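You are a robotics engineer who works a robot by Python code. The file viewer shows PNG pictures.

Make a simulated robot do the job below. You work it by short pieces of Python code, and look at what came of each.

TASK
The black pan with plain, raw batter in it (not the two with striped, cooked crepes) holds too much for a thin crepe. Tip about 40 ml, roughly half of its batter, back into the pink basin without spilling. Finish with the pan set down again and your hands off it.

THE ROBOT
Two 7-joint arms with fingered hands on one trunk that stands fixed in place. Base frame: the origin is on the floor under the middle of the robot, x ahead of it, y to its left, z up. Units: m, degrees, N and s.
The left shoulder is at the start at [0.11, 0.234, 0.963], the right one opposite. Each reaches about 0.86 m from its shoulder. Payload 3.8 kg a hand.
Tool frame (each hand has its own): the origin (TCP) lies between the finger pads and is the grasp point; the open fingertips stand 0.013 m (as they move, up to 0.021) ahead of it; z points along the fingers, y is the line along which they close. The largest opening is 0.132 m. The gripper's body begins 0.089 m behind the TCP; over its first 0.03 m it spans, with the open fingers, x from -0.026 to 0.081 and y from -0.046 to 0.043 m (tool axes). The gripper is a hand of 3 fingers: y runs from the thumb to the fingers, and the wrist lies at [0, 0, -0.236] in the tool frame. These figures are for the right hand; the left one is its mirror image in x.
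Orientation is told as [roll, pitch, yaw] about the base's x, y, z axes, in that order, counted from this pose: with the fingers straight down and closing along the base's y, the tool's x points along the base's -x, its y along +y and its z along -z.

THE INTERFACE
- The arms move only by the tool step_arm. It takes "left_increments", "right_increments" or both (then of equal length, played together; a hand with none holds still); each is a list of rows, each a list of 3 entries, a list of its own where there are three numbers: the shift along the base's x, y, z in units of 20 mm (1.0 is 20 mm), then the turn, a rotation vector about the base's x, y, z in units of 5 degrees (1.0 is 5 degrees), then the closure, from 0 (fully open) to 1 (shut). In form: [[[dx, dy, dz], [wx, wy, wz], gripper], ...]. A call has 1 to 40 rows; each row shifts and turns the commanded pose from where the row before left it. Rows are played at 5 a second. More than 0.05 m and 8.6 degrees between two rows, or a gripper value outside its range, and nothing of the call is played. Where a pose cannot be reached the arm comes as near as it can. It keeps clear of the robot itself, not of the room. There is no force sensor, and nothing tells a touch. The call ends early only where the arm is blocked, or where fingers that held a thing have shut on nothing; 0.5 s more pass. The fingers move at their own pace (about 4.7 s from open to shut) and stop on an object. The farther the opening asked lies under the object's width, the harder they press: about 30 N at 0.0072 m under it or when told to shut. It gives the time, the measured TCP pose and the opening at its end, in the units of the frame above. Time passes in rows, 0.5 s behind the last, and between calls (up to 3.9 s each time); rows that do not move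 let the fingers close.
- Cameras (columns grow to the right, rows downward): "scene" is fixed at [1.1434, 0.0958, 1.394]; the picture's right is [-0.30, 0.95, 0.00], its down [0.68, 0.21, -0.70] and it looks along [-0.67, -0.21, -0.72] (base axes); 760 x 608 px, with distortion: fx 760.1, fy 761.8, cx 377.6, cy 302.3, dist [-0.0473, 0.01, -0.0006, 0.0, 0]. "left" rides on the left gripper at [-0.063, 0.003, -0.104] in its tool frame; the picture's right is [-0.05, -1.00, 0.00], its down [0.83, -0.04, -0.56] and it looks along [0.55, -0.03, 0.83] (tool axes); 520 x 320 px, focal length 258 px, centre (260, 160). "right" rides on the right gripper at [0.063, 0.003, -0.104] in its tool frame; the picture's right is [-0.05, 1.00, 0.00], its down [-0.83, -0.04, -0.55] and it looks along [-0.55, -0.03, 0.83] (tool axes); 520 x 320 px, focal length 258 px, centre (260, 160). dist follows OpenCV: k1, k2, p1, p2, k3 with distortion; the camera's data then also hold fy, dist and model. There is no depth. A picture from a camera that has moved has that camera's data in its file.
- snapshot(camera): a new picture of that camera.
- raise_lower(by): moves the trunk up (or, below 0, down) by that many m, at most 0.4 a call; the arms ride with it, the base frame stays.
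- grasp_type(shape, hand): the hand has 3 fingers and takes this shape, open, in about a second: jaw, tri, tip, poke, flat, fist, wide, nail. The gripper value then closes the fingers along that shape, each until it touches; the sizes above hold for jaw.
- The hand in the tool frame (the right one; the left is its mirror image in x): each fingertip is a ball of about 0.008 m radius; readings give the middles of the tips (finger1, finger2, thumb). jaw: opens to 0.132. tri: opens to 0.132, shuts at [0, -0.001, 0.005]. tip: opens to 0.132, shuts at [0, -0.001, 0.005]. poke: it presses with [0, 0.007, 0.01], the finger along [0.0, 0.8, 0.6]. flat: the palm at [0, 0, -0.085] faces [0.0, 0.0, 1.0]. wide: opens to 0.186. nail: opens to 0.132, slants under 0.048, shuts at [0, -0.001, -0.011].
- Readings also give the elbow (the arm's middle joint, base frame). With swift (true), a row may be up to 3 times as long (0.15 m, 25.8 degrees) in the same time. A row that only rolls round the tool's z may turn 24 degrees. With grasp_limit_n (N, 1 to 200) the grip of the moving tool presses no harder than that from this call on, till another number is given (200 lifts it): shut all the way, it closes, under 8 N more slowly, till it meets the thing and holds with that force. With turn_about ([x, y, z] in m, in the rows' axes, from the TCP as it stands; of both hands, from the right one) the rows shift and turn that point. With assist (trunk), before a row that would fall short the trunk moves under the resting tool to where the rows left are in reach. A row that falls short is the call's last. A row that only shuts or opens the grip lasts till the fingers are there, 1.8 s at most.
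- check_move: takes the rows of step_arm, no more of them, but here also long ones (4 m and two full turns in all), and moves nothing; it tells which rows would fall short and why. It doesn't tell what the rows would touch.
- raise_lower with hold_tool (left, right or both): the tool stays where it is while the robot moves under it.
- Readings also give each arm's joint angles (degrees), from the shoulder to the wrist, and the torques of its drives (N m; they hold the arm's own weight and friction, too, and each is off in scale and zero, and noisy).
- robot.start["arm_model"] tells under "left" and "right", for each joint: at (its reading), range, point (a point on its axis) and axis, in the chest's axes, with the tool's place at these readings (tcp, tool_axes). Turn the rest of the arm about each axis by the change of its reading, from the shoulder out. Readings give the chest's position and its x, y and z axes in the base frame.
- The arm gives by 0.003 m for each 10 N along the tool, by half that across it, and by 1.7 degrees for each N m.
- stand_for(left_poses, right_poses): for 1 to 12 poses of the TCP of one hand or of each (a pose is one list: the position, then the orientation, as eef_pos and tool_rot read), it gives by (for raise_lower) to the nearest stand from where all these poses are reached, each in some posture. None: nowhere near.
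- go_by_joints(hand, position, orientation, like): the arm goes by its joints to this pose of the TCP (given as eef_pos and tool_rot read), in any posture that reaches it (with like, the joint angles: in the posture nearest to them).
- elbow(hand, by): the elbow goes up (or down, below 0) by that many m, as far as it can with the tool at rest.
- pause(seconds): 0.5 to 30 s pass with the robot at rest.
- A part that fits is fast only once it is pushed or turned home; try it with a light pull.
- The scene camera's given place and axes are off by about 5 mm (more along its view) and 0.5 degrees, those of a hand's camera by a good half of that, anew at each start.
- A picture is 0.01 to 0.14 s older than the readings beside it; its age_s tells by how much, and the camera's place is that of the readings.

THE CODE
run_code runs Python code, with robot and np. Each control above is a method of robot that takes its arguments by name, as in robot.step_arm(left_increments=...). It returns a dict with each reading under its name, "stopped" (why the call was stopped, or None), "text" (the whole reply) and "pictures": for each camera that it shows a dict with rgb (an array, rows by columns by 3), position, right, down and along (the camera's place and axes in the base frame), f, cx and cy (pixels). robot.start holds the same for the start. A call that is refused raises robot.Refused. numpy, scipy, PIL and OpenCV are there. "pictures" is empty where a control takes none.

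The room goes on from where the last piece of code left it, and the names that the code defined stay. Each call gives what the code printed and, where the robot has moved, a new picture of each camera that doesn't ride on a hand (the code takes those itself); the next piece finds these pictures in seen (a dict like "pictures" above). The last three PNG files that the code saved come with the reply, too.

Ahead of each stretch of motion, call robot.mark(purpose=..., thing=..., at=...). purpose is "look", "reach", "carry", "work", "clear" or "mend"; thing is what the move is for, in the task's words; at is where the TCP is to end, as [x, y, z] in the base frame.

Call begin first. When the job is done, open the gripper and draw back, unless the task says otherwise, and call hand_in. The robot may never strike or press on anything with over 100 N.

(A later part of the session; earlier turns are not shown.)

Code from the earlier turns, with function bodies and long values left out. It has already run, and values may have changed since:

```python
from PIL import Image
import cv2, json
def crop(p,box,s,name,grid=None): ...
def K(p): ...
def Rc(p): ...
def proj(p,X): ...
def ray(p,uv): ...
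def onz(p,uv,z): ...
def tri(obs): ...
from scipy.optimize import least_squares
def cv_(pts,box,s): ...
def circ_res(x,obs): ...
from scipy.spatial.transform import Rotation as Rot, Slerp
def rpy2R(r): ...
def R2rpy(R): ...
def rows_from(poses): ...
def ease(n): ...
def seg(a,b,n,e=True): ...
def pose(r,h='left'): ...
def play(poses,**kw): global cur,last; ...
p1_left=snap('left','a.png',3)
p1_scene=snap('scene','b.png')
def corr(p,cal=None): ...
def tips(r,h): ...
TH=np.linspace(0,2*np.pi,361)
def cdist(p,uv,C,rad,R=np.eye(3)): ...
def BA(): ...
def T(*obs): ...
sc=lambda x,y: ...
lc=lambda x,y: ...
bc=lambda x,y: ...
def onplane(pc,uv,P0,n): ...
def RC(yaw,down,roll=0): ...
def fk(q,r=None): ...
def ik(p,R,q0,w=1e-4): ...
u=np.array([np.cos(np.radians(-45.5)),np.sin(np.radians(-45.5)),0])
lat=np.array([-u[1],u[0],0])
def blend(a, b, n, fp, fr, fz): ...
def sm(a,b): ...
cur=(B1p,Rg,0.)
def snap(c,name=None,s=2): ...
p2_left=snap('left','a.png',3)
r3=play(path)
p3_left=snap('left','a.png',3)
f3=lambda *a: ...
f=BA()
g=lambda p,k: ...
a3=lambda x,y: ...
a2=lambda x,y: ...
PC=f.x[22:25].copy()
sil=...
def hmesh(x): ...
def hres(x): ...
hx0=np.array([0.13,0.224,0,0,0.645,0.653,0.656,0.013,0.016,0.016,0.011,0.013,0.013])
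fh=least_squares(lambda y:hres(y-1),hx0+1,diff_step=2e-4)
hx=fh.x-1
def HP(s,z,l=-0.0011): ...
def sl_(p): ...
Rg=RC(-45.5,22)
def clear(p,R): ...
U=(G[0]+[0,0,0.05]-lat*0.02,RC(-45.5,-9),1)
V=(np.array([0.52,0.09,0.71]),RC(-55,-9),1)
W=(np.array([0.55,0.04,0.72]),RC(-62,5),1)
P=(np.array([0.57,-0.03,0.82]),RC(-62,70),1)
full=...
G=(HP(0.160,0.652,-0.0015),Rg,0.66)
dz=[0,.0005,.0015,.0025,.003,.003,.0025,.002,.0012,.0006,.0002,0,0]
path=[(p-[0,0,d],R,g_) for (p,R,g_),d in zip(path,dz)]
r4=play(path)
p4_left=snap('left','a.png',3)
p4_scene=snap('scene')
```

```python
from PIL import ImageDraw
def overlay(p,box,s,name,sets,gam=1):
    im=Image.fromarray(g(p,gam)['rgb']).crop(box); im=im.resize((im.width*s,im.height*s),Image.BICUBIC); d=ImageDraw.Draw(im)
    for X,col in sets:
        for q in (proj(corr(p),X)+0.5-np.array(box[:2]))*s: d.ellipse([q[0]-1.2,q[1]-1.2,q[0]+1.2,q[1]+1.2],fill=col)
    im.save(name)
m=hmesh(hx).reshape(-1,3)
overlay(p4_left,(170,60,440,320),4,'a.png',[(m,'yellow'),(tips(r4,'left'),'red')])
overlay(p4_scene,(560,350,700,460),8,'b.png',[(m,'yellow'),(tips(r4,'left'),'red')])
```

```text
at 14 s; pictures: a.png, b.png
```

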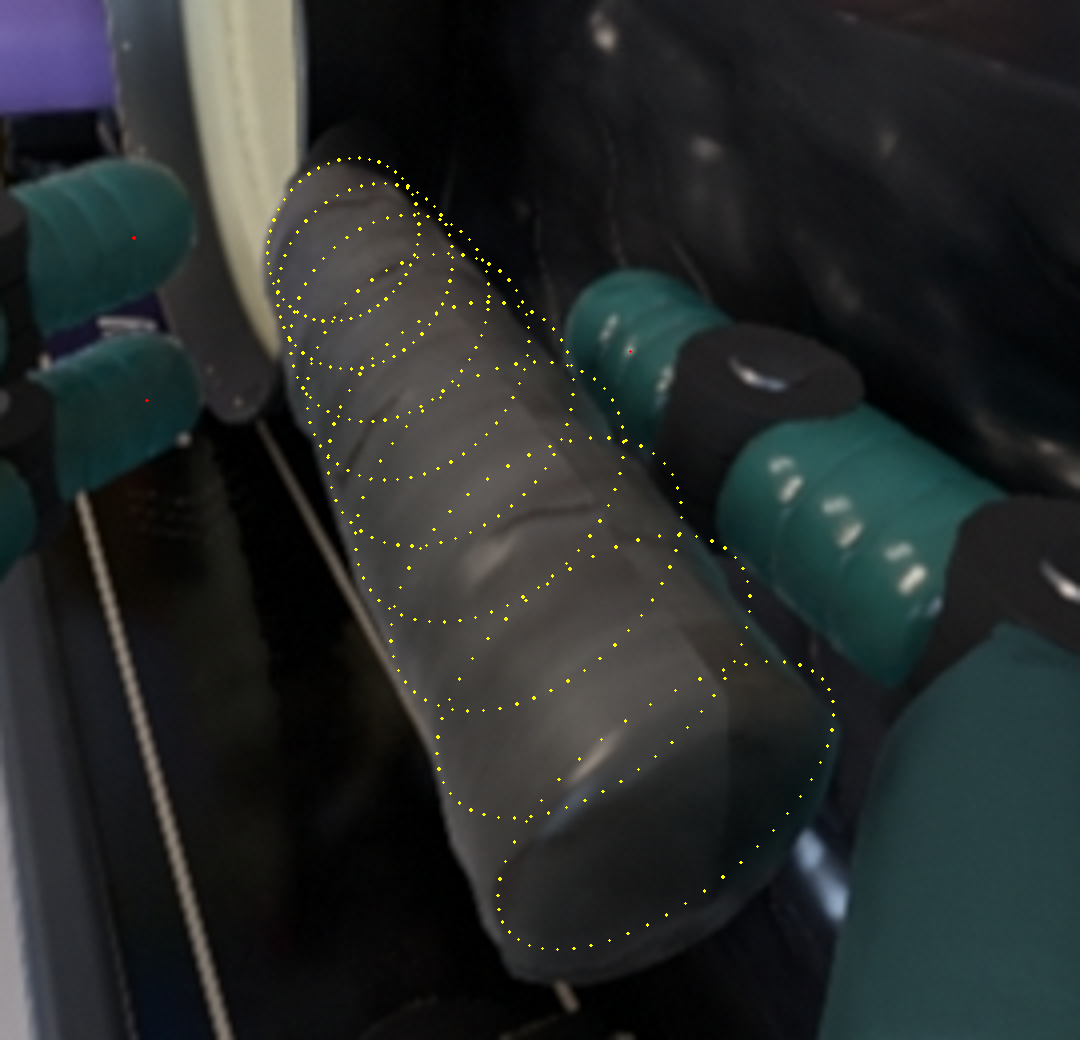

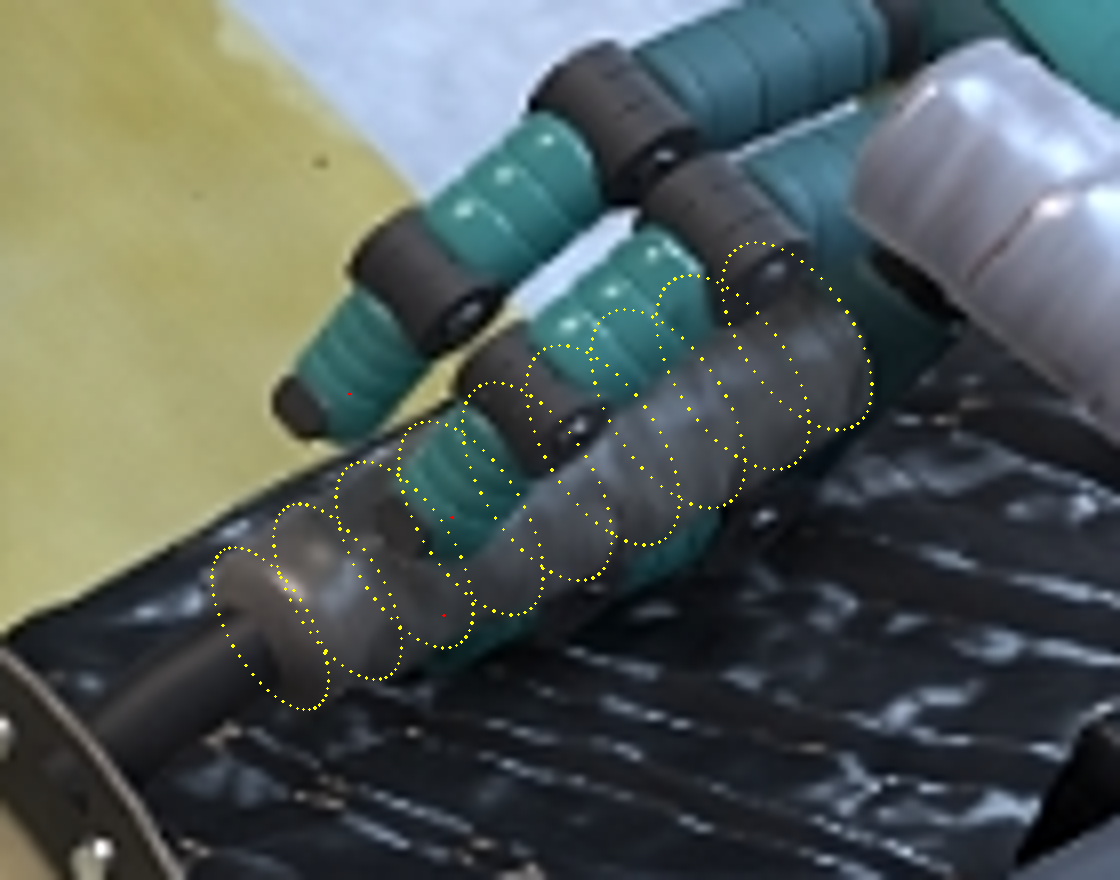

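```python
r5=play([cur,(cur[0],cur[1],1.0),(cur[0],cur[1],1.0)])
p5_left=snap('left','a.png',3); p5_scene=snap('scene'); crop(p5_scene,(390,300,760,600),4,'b.png',20)
```

```text
None t 15.8 [0.562, 0.2041, 0.6534] [68.5, -0.1, -135.4] gap 0.0206 cmd [0.5623 0.204  0.652 ] [  68.     0.  -135.5]
 q [66.1, 86.8, -67.0, 113.1, 93.0, 12.1, -21.6] tau [6.54, 10.58, 5.52, 0.91, -0.07, 0.51, 0.07] elbow [0.2315, 0.5346, 0.9108] tips [[-0.0115, 0.0129, 0.0046], [0.0124, 0.0148, 0.0052], [-0.0002, -0.0213, 0.0023]] chest [0.063, -0.0002, 0.9616]
at 16 s; pictures: scene, a.png, b.png
```

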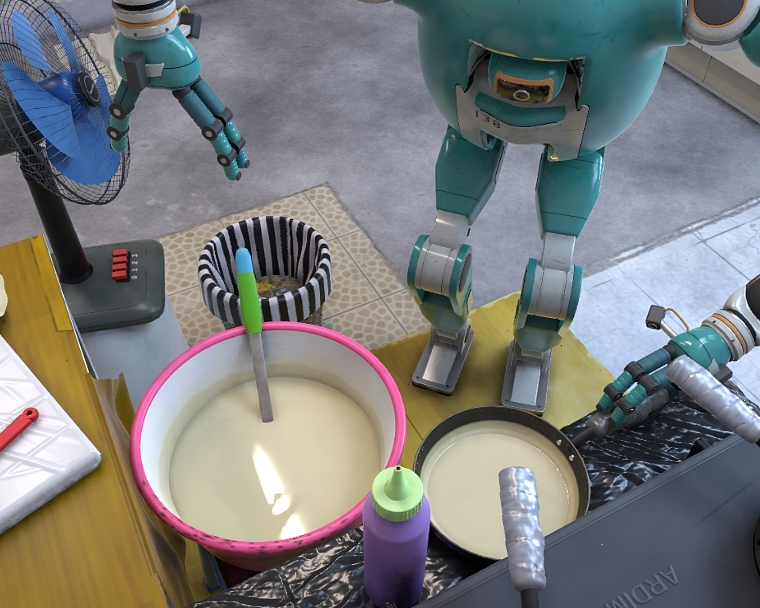

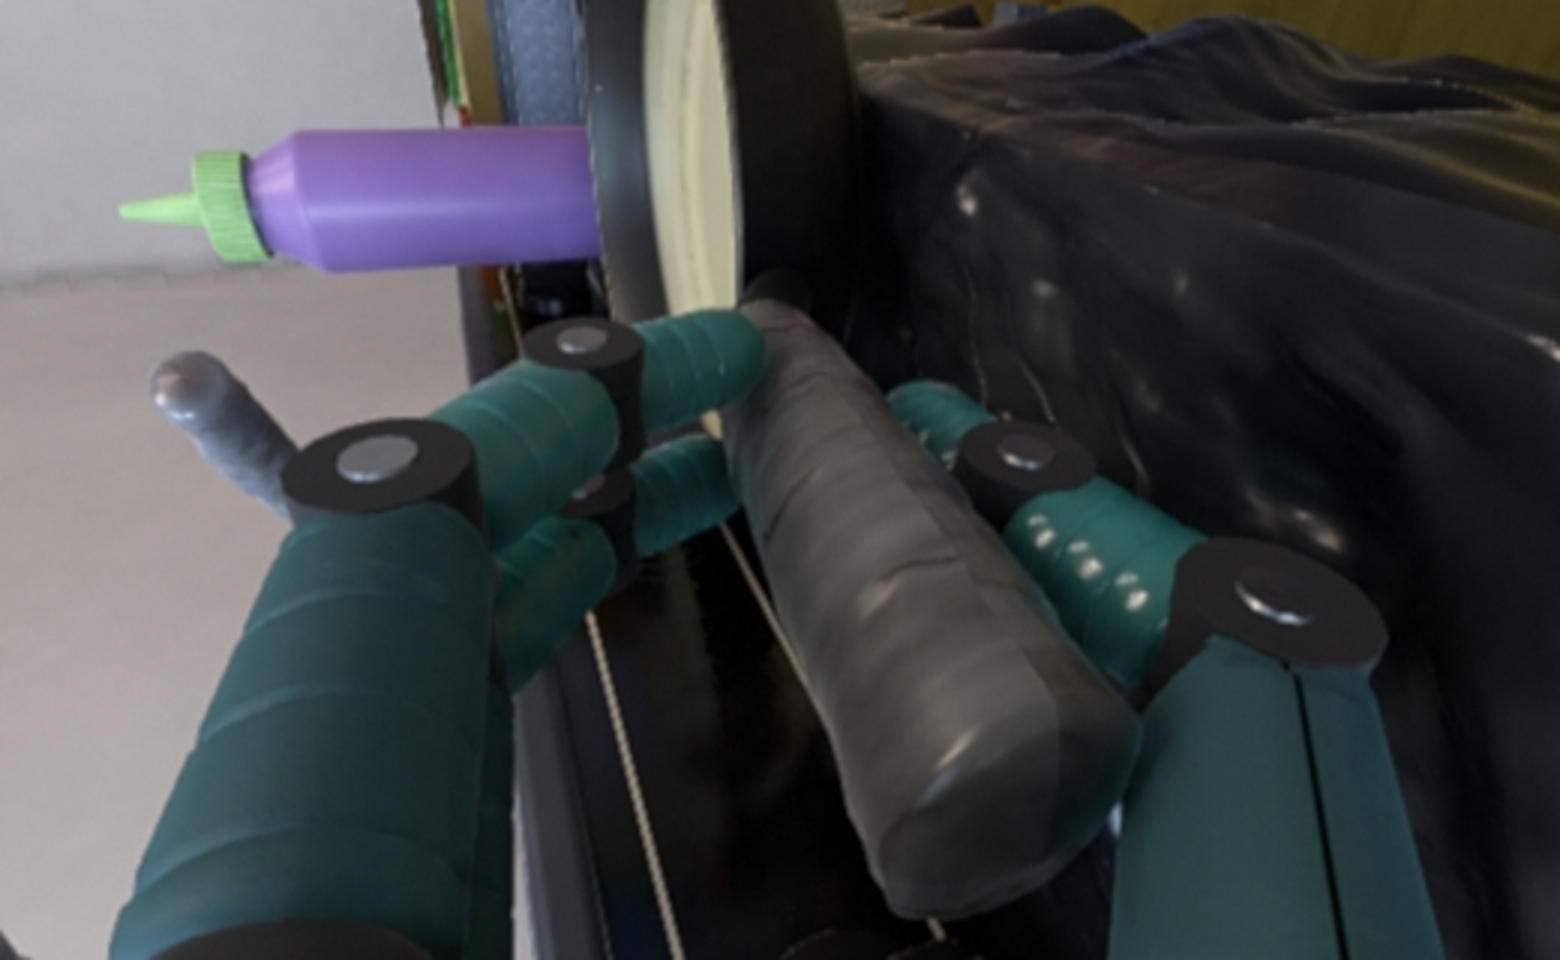

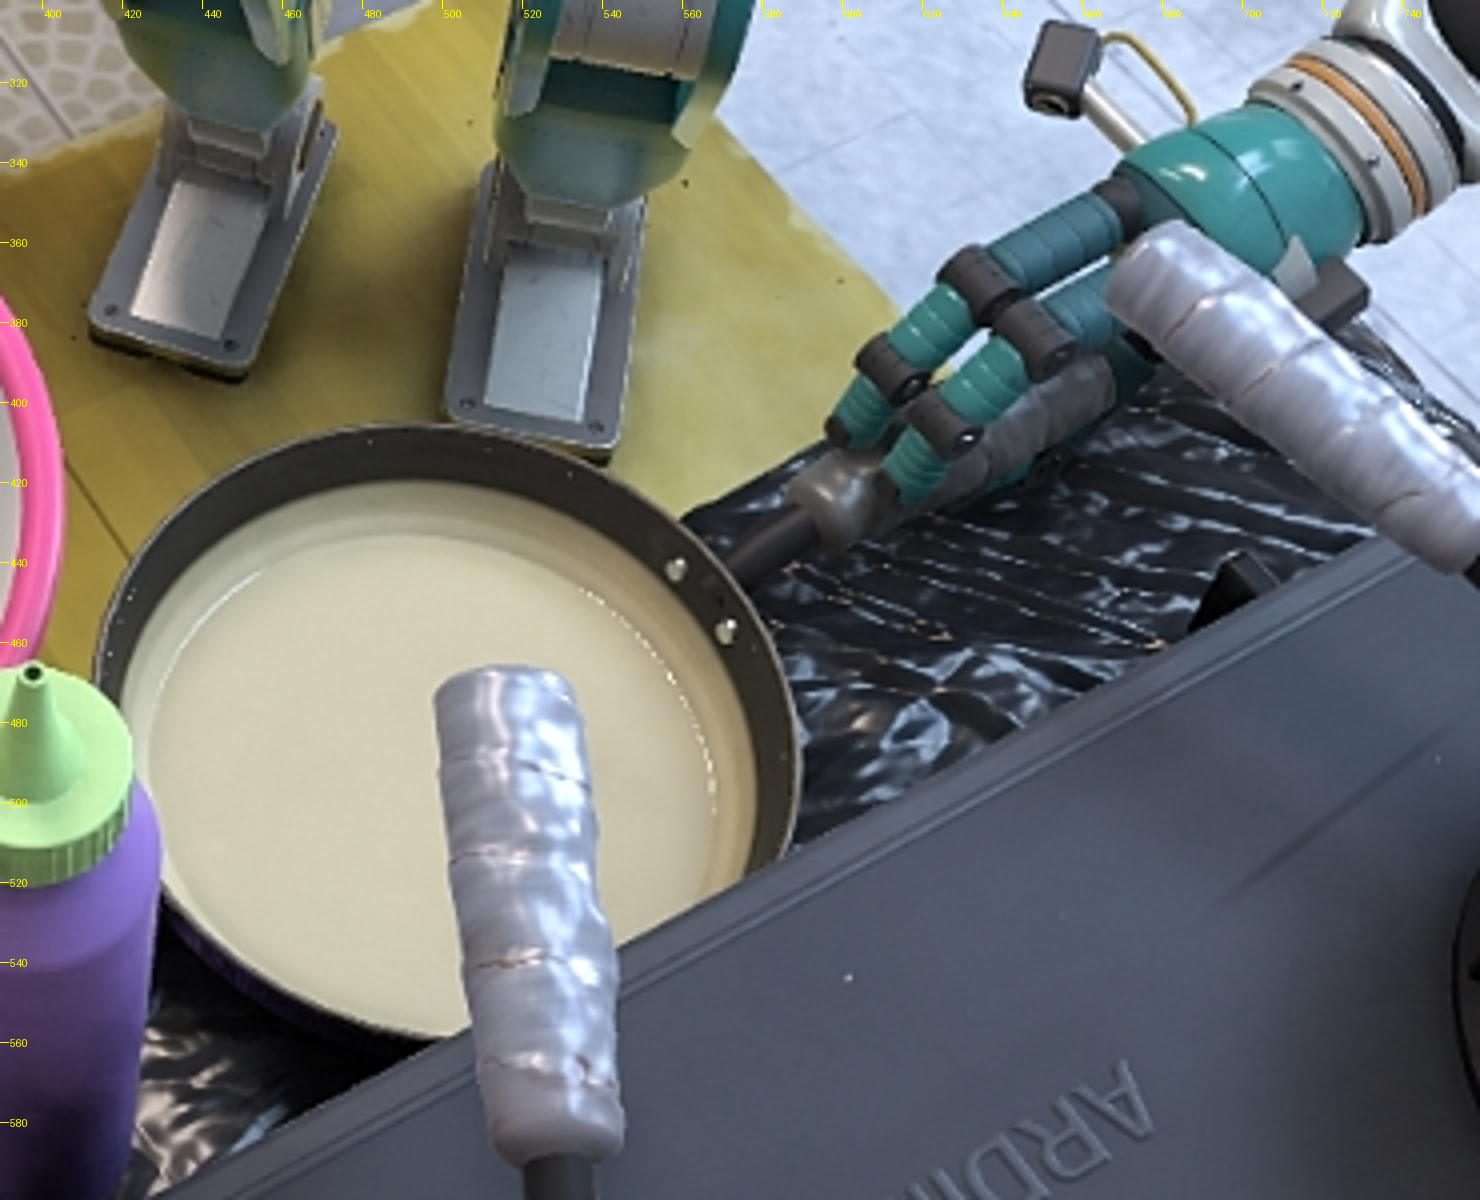

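```python
U1=(G[0]+[0,0,0.022],RC(-45.5,16),1.0)
robot.mark(purpose='carry',thing='black pan with raw batter',at=list(map(float,U1[0])))
r6=play(seg(cur,U1,7))
p6_left=snap('left','a.png',3); p6_scene=snap('scene'); p6_right=snap('right'); crop(p6_scene,(390,280,760,580),4,'b.png',20)
```

```text
None t 17.5 [0.5623, 0.2036, 0.6738] [73.6, 0.0, -135.4] gap 0.0204 cmd [0.5623 0.204  0.674 ] [  74.     0.  -135.5]
 q [64.8, 88.0, -66.5, 113.8, 85.0, 17.8, -13.9] tau [9.15, 11.01, 7.45, 1.44, -0.01, 1.36, 0.02] elbow [0.226, 0.5328, 0.9127] tips [[-0.0122, 0.0117, 0.0052], [0.0117, 0.0137, 0.005], [-0.0002, -0.0191, 0.0021]] chest [0.0632, -0.0002, 0.9616]
at 18 s; pictures: scene, a.png, b.png
```

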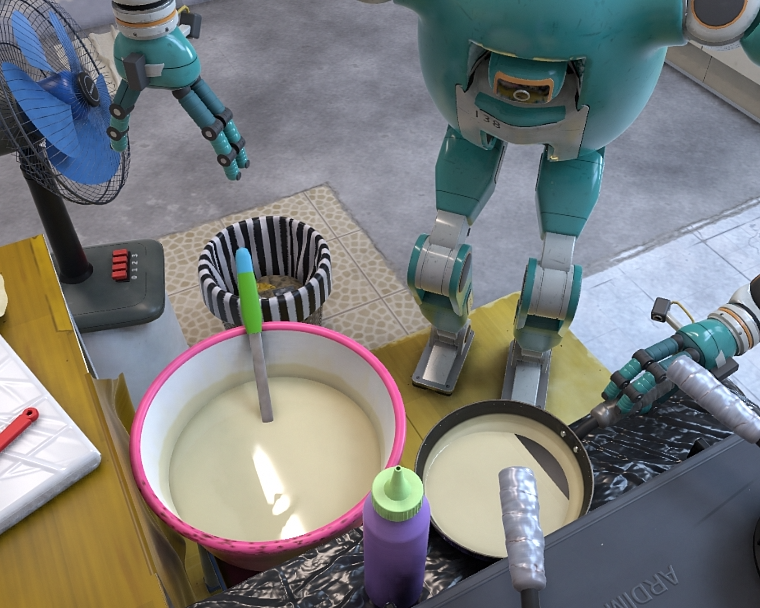

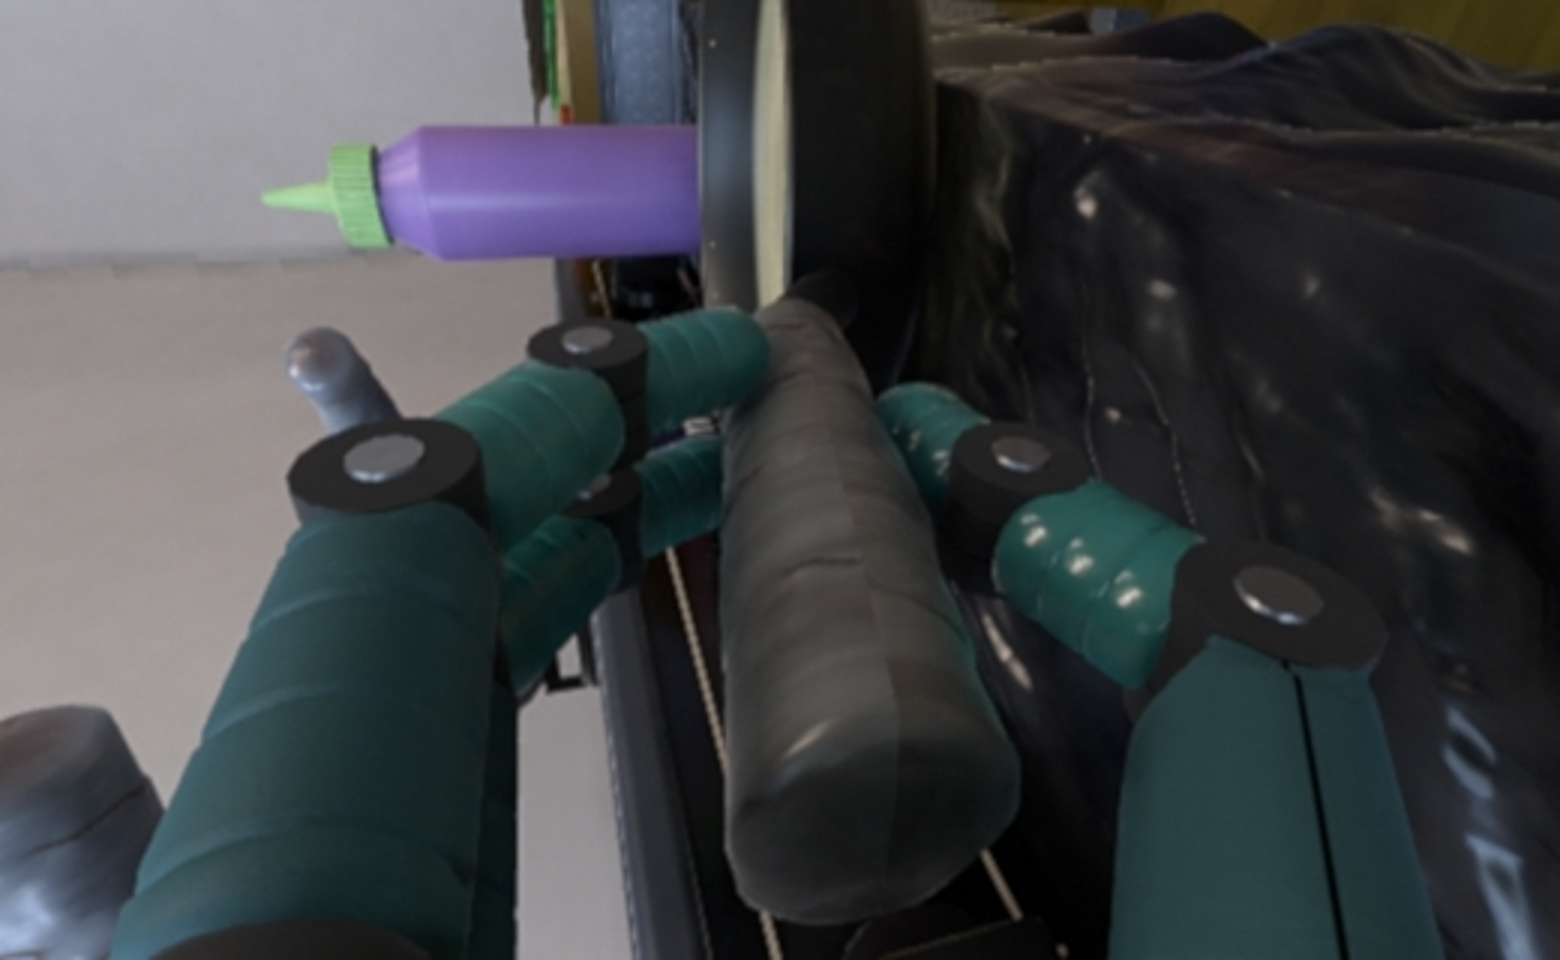

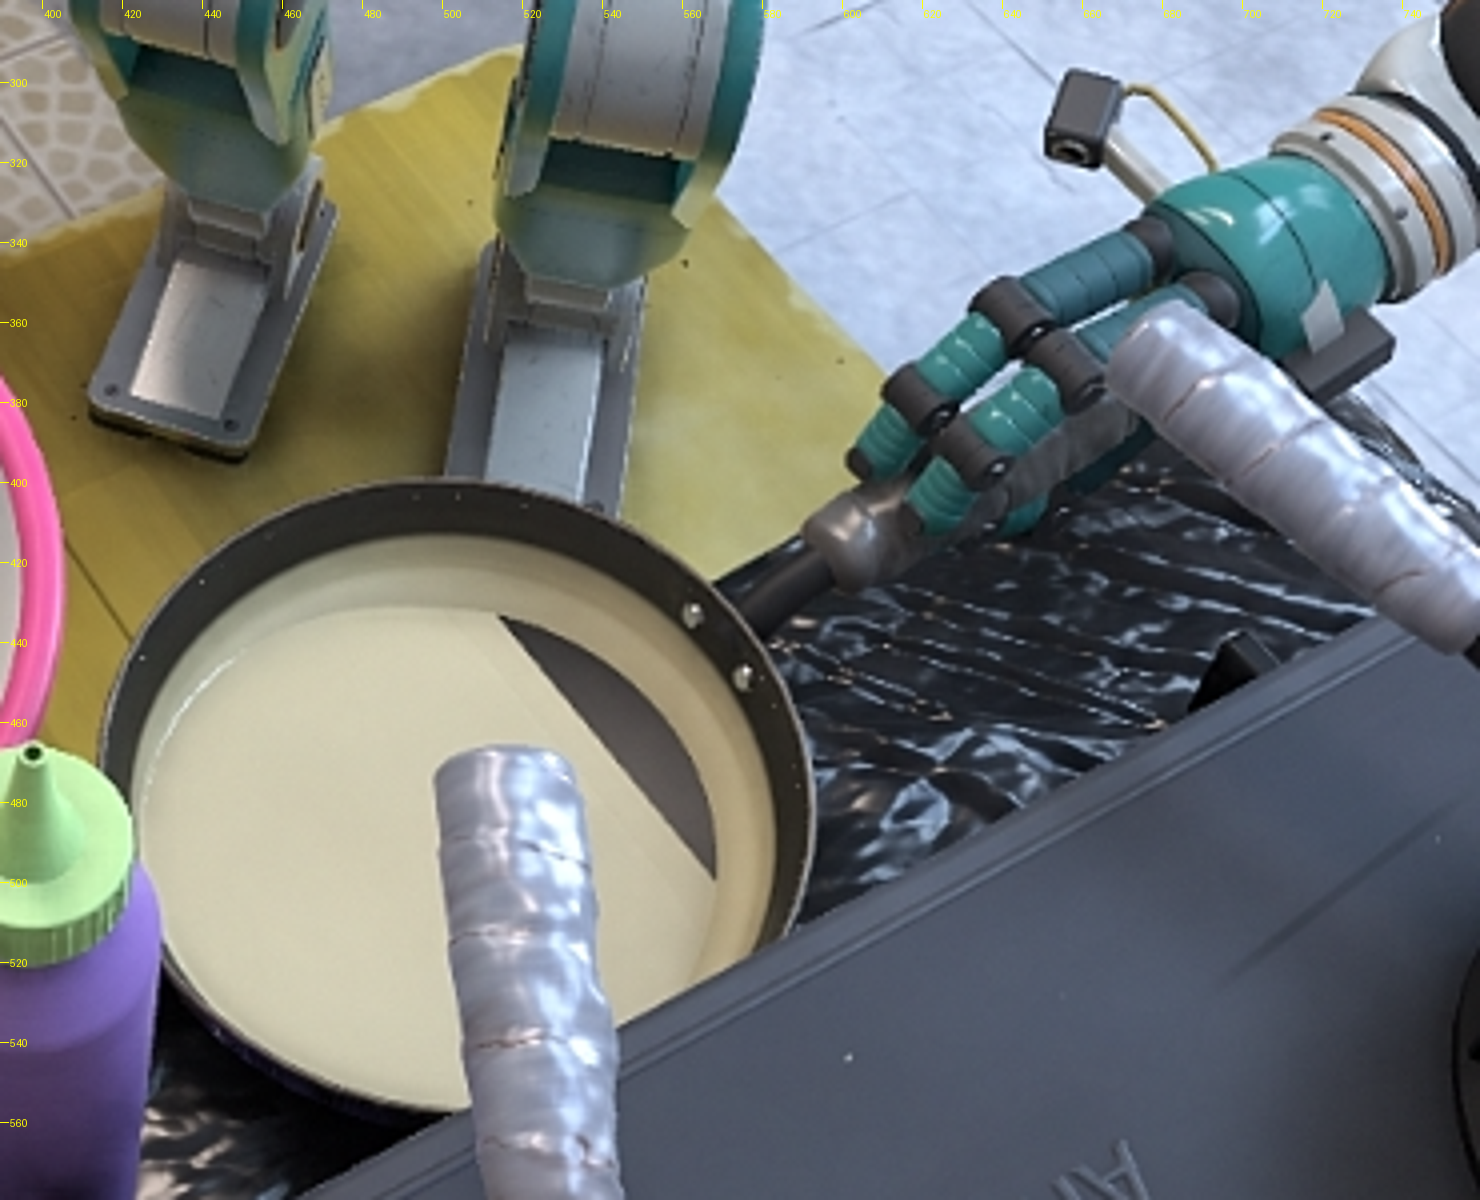

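```python
from scipy.ndimage import map_coordinates, gaussian_filter1d
# pan frame: origin rim centre, x away from handle, z up
def panR(yaw,tilt,roll): return Rot.from_euler('xyz',[roll,tilt,yaw],degrees=True).as_matrix()
def ring(r,z,th): return np.c_[r*np.cos(th),r*np.sin(th),np.full(len(th),z)+0*th]
def PW(x,X): return np.atleast_2d(X)@panR(*x[3:6]).T+x[:3]
def lum(p): return p['rgb'].astype(float).mean(2)
def coat_edges(p,x,w=6,rc=0.0905,zc=-0.0217):
    pc=corr(p); th=np.radians(np.arange(0,360,3.)); I=lum(p); H,W=I.shape
    X=ring(rc,zc,th); q=proj(pc,PW(x,X)); q2=proj(pc,PW(x,ring(rc+0.0008,zc+0.002,th))); qt=proj(pc,PW(x,ring(rc,zc,th+0.01)))
    cam=(pc['position']-x[:3])@panR(*x[3:6]); out=[];ths=[]
    for i in range(len(th)):
        hit=X[i]+(cam-X[i])*(0-zc)/(cam[2]-zc)
        if np.hypot(*hit[:2])>0.090: continue
        t=qt[i]-q[i]; n=np.array([t[1],-t[0]])/np.linalg.norm(t); n*=np.sign(n@(q2[i]-q[i]))
        if not(3<q[i,0]<W-3 and 3<q[i,1]<H-3): continue
        s=np.arange(-w-3,w+3.01,0.25); P=q[i]+s[:,None]*n
        v=map_coordinates(I,[P[:,1],P[:,0]],order=1,mode='nearest'); d=-gaussian_filter1d(v,3,order=1); k=12+np.argmax(d[12:-12])
        col=np.array([map_coordinates(p['rgb'][...,c].astype(float),[P[[k-10,k+10],1],P[[k-10,k+10],0]],order=1,mode='nearest') for c in range(3)]).T
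        a,b=col
        if a.mean()-b.mean()>40 and abs(a[0]-a[1])<30 and a[1]-a[2]>10 and b.mean()<115 and np.ptp(b)<30: out.append(P[k]);ths.append(th[i])
    return np.array(out).reshape(-1,2),np.array(ths)
x0=np.r_[PC,-45.5,0,0]
for p in [p0_scene,p1_left,p2_left,p3_left,p4_left,p0_right]:
    e,t=coat_edges(p,x0)
    if len(e): print(p['cam'],len(e)); print(np.c_[np.degrees(t),cdist(corr(p),e,x0[:3]+[0,0,-0.0217],0.0905)][::4].T.round(1))
crop(p6_right,(400,20,520,220),6,'a.png',10); crop(p0_right,(400,20,520,220),6,'b.png',10)
```

```text
scene 62
[[132.  144.  156.  168.  180.  195.  207.  219.  231.  243.  255.  267.  279.  291.  303.  315. ]
 [  0.2   0.2   0.2  -0.   -0.3  -0.8  -1.   -1.   -0.8  -0.3  -0.3   0.2   0.2   0.2   0.2   0.2]]
left 38
[[ 48.   60.   72.   84.   96.  273.  285.  297.  309.  321. ]
 [  0.5   0.2  -0.   -0.    0.2  -0.3  -0.5  -0.8  -1.   -1. ]]
left 40
[[  0.   12.   24.   36.   48.   60.   72.   84.  336.  348. ]
 [  0.5   0.7   0.7   0.7   0.7   0.2  -0.   -0.3  -0.3  -0. ]]
left 18
[[  0.   12.   24.  342.  354. ]
 [  0.5   0.7   0.7  -0.3   0.2]]
left 42
[[  0.   12.   24.   36.   48.   60.   72.   84.  330.  342.  354. ]
 [ -0.3   0.2   0.2   0.2  -0.   -0.3  -0.8  -1.3  -1.5  -1.   -0.5]]
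right 6
[[45. 57.]
 [ 6.  1.]]
at 18 s; pictures: a.png, b.png
```

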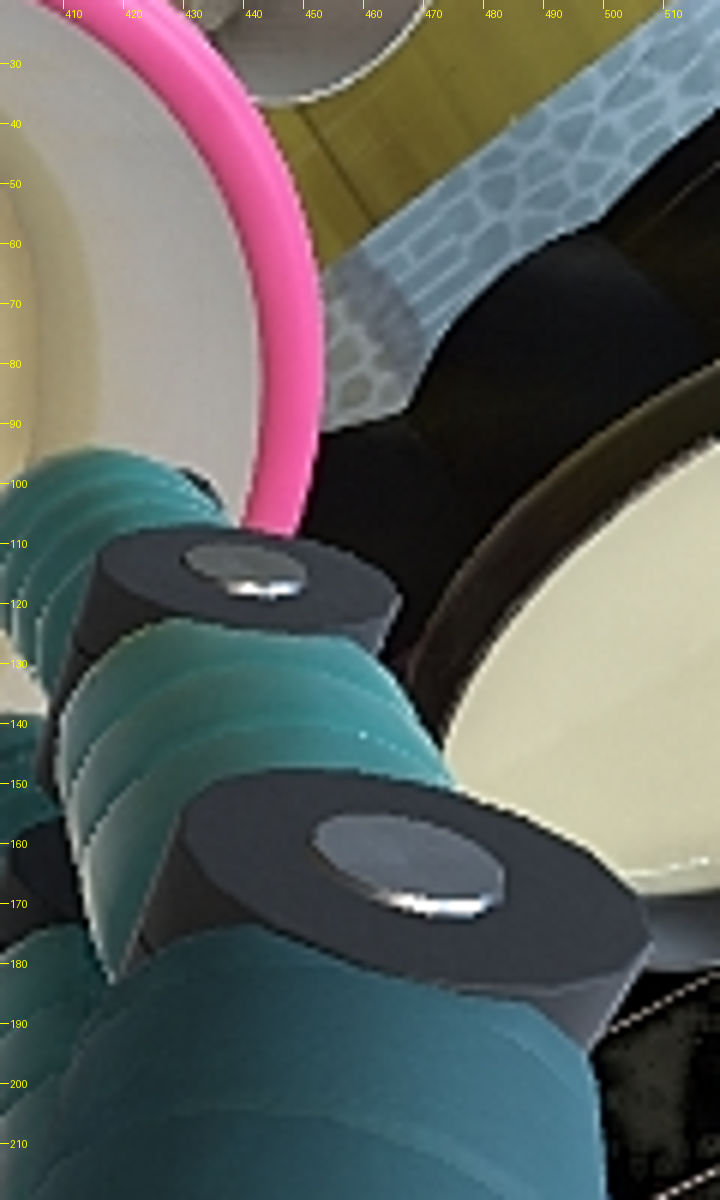

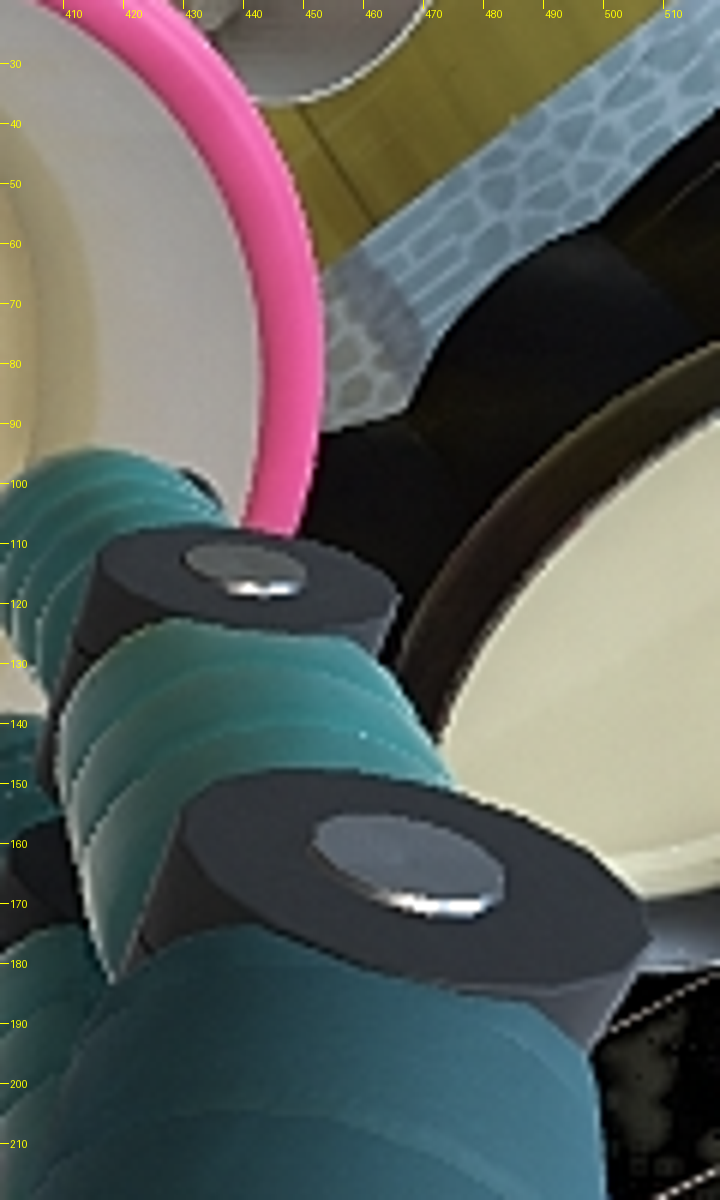

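```python
def rim_edges(p,x,w=3,r=0.0981):
    pc=corr(p); th=np.radians(np.arange(0,360,3.)); I=p['rgb'].astype(float); H,W=I.shape[:2]
    Xw=PW(x,ring(r,0,th)); q=proj(pc,Xw); qt=proj(pc,PW(x,ring(r,0,th+0.01))); out=[]
    for i in range(len(th)):
        if not(3<q[i,0]<W-3 and 3<q[i,1]<H-3): continue
        t=qt[i]-q[i]; n=np.array([t[1],-t[0]])/np.linalg.norm(t)
        s=np.arange(-w-3,w+3.01,0.25); P=q[i]+s[:,None]*n
        v=np.array([map_coordinates(I[...,c],[P[:,1],P[:,0]],order=1,mode='nearest') for c in range(3)])
        if ((v[1]-v[0])>22).any() and ((v[2]-v[1])<10).all(): continue
        d=np.linalg.norm(gaussian_filter1d(v,4,order=1,axis=1),axis=0); k=12+np.argmax(d[12:-12])
        if d[k]>3 and 12<k<len(s)-13: out.append(P[k])
    return np.array(out).reshape(-1,2)
def gp(r): t=tips(r,'left'); return (t[0]+t[1])/4+t[2]/2
GP=(gp(r5)-PC)@panR(-45.5,0,0); print(GP)
def track(ps,r,x,ws=(8,5,3,2.5),extra=None,show=True):
    x=np.array(x,float)
    for w in ws:
        E=[(corr(p),coat_edges(p,x,w)[0],rim_edges(p,x,min(w,4))) for p in ps]
        def res(x):
            R=panR(*x[3:]); o=[((gp(r)-x[:3])@R-GP)/[0.004,0.0005,0.001]]
            for pc,ec,er in E:
                if len(ec): o.append(cdist(pc,ec,x[:3]-0.0217*R[:,2],0.0905,R))
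                if len(er): o.append(cdist(pc,er,x[:3],0.0981,R))
            if extra: o.append(extra(x))
            return np.concatenate(o)
        f=least_squares(res,x,x_scale=[.001]*3+[1]*3,loss='cauchy'); x=f.x
    p,R=pose(r); Rp=panR(*x[3:])
    if show:
        print('pan',x[:3].round(4),x[3:].round(2),'med res',np.median(abs(f.fun)).round(2),[(len(a),len(b)) for _,a,b in E],'grip pt',((gp(r)-x[:3])@Rp).round(4))
        tz=R[:,2]@Rp; print(' tool pitch rel. pan',np.degrees(np.arctan2(-tz[2],tz[0])).round(2),'lowest',PW(x,ring(0.078,-0.0382,TH))[:,2].min().round(4))
    return x
def panov(x): return [(PW(x,ring(0.0981,0,TH[::4])),'red'),(PW(x,ring(0.0905,-0.0217,TH[::4])),'cyan')]
track([p4_scene,p4_left,p0_right],r5,x0)
x6=track([p6_scene,p6_left,p6_right],r6,np.r_[PC+[0.002,-0.002,0.007],-45.5,5,0])
overlay(p6_scene,(390,330,700,600),4,'a.png',panov(x6)); overlay(p6_left,(160,0,420,200),4,'b.png',panov(x6))
```

```text
[-0.15825186 -0.00152978  0.00939861]
pan [0.6762 0.0915 0.6401] [-45.16   0.25  -0.1 ] med res 0.53 [(61, 81), (43, 49), (5, 29)] grip pt [-0.1584 -0.0015  0.0078]
 tool pitch rel. pan 21.25 lowest 0.6016
pan [0.6749 0.0927 0.6467] [-45.03   5.41  -0.14] med res 0.69 [(61, 91), (26, 32), (5, 24)] grip pt [-0.157  -0.0015  0.0082]
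 tool pitch rel. pan 10.99 lowest 0.6014
at 18 s; pictures: a.png, b.png
```

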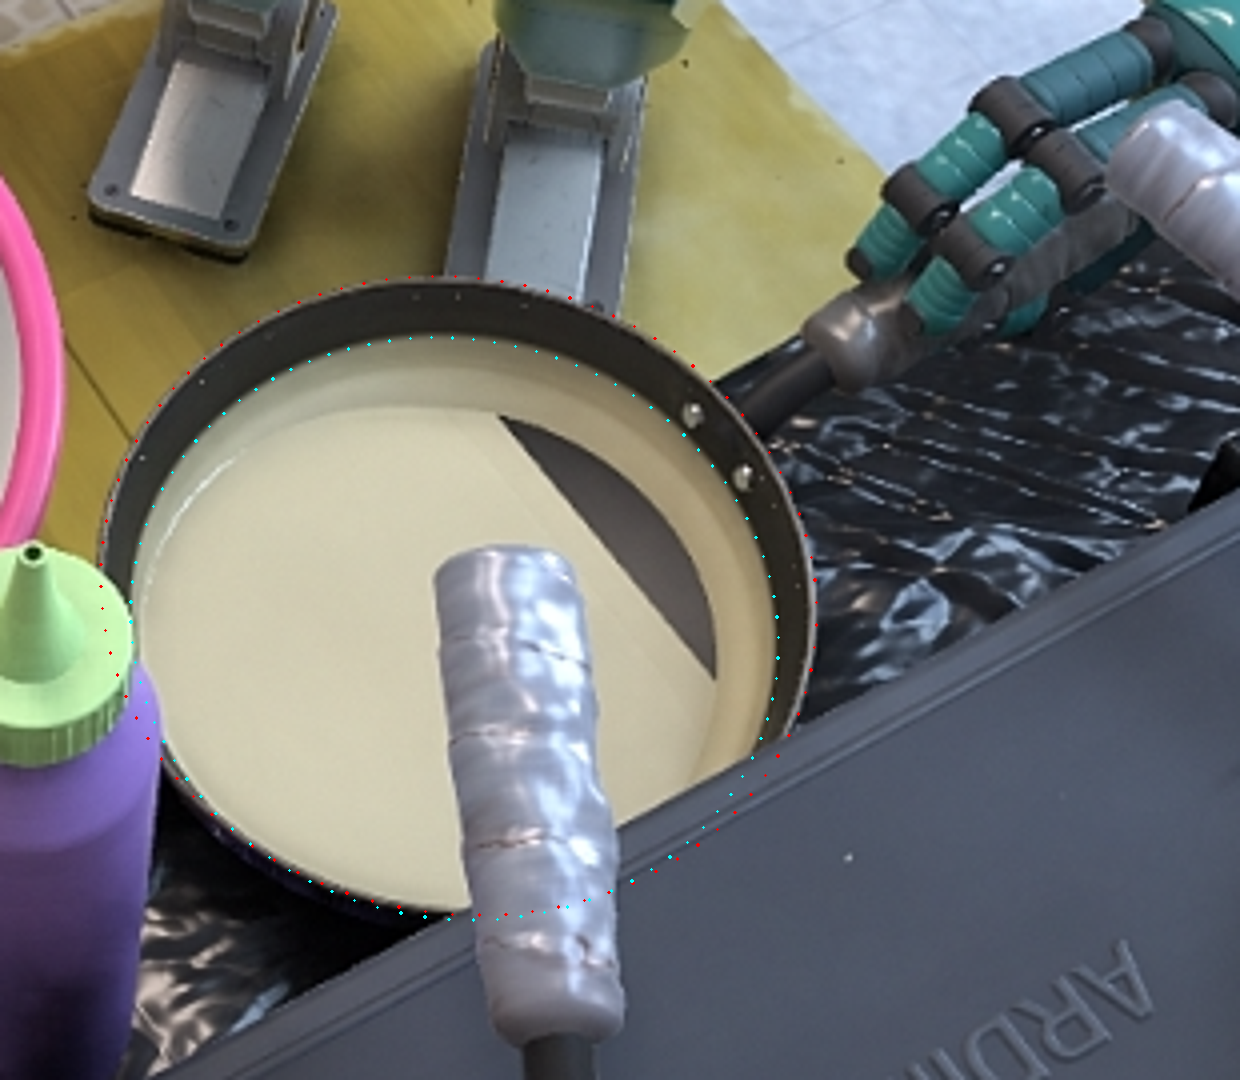

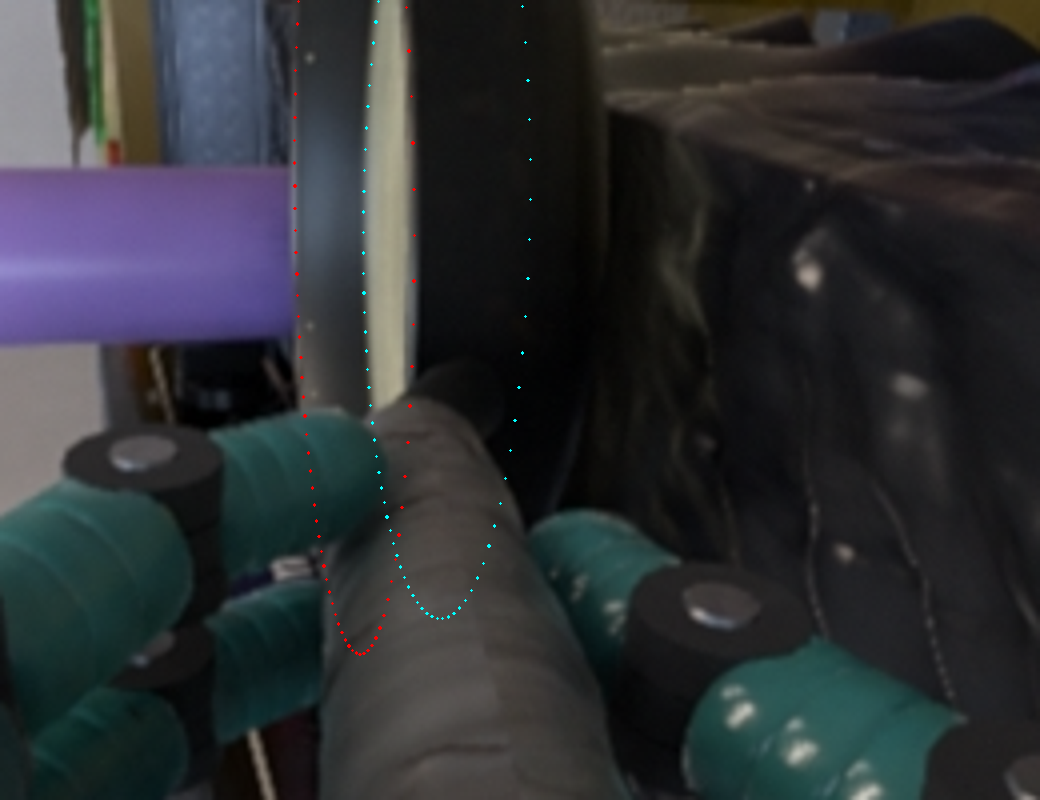

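```python
U2=(G[0]+[0,0,0.038],RC(-45.5,-3),1.0)
robot.mark(purpose='carry',thing='black pan with raw batter',at=list(map(float,U2[0])))
r7=play(seg(cur,U2,10))
p7_left=snap('left','a.png',3); p7_scene=snap('scene'); p7_right=snap('right'); crop(p7_scene,(390,280,760,580),4,'b.png',20)
```

```text
None t 19.8 [0.5622, 0.2049, 0.6886] [92.5, 0.1, -135.6] gap 0.0194 cmd [0.5623 0.204  0.69  ] [  93.     0.  -135.5]
 q [60.5, 81.3, -68.0, 105.5, 69.4, 40.7, -4.3] tau [9.6, 11.37, 8.2, 2.57, -0.18, 2.65, -0.02] elbow [0.2291, 0.5294, 0.8742] tips [[-0.0122, 0.0135, 0.007], [0.0125, 0.0149, 0.0059], [-0.0001, -0.0186, 0.0002]] chest [0.0633, -0.0002, 0.9616]
at 21 s; pictures: scene, a.png, b.png
```

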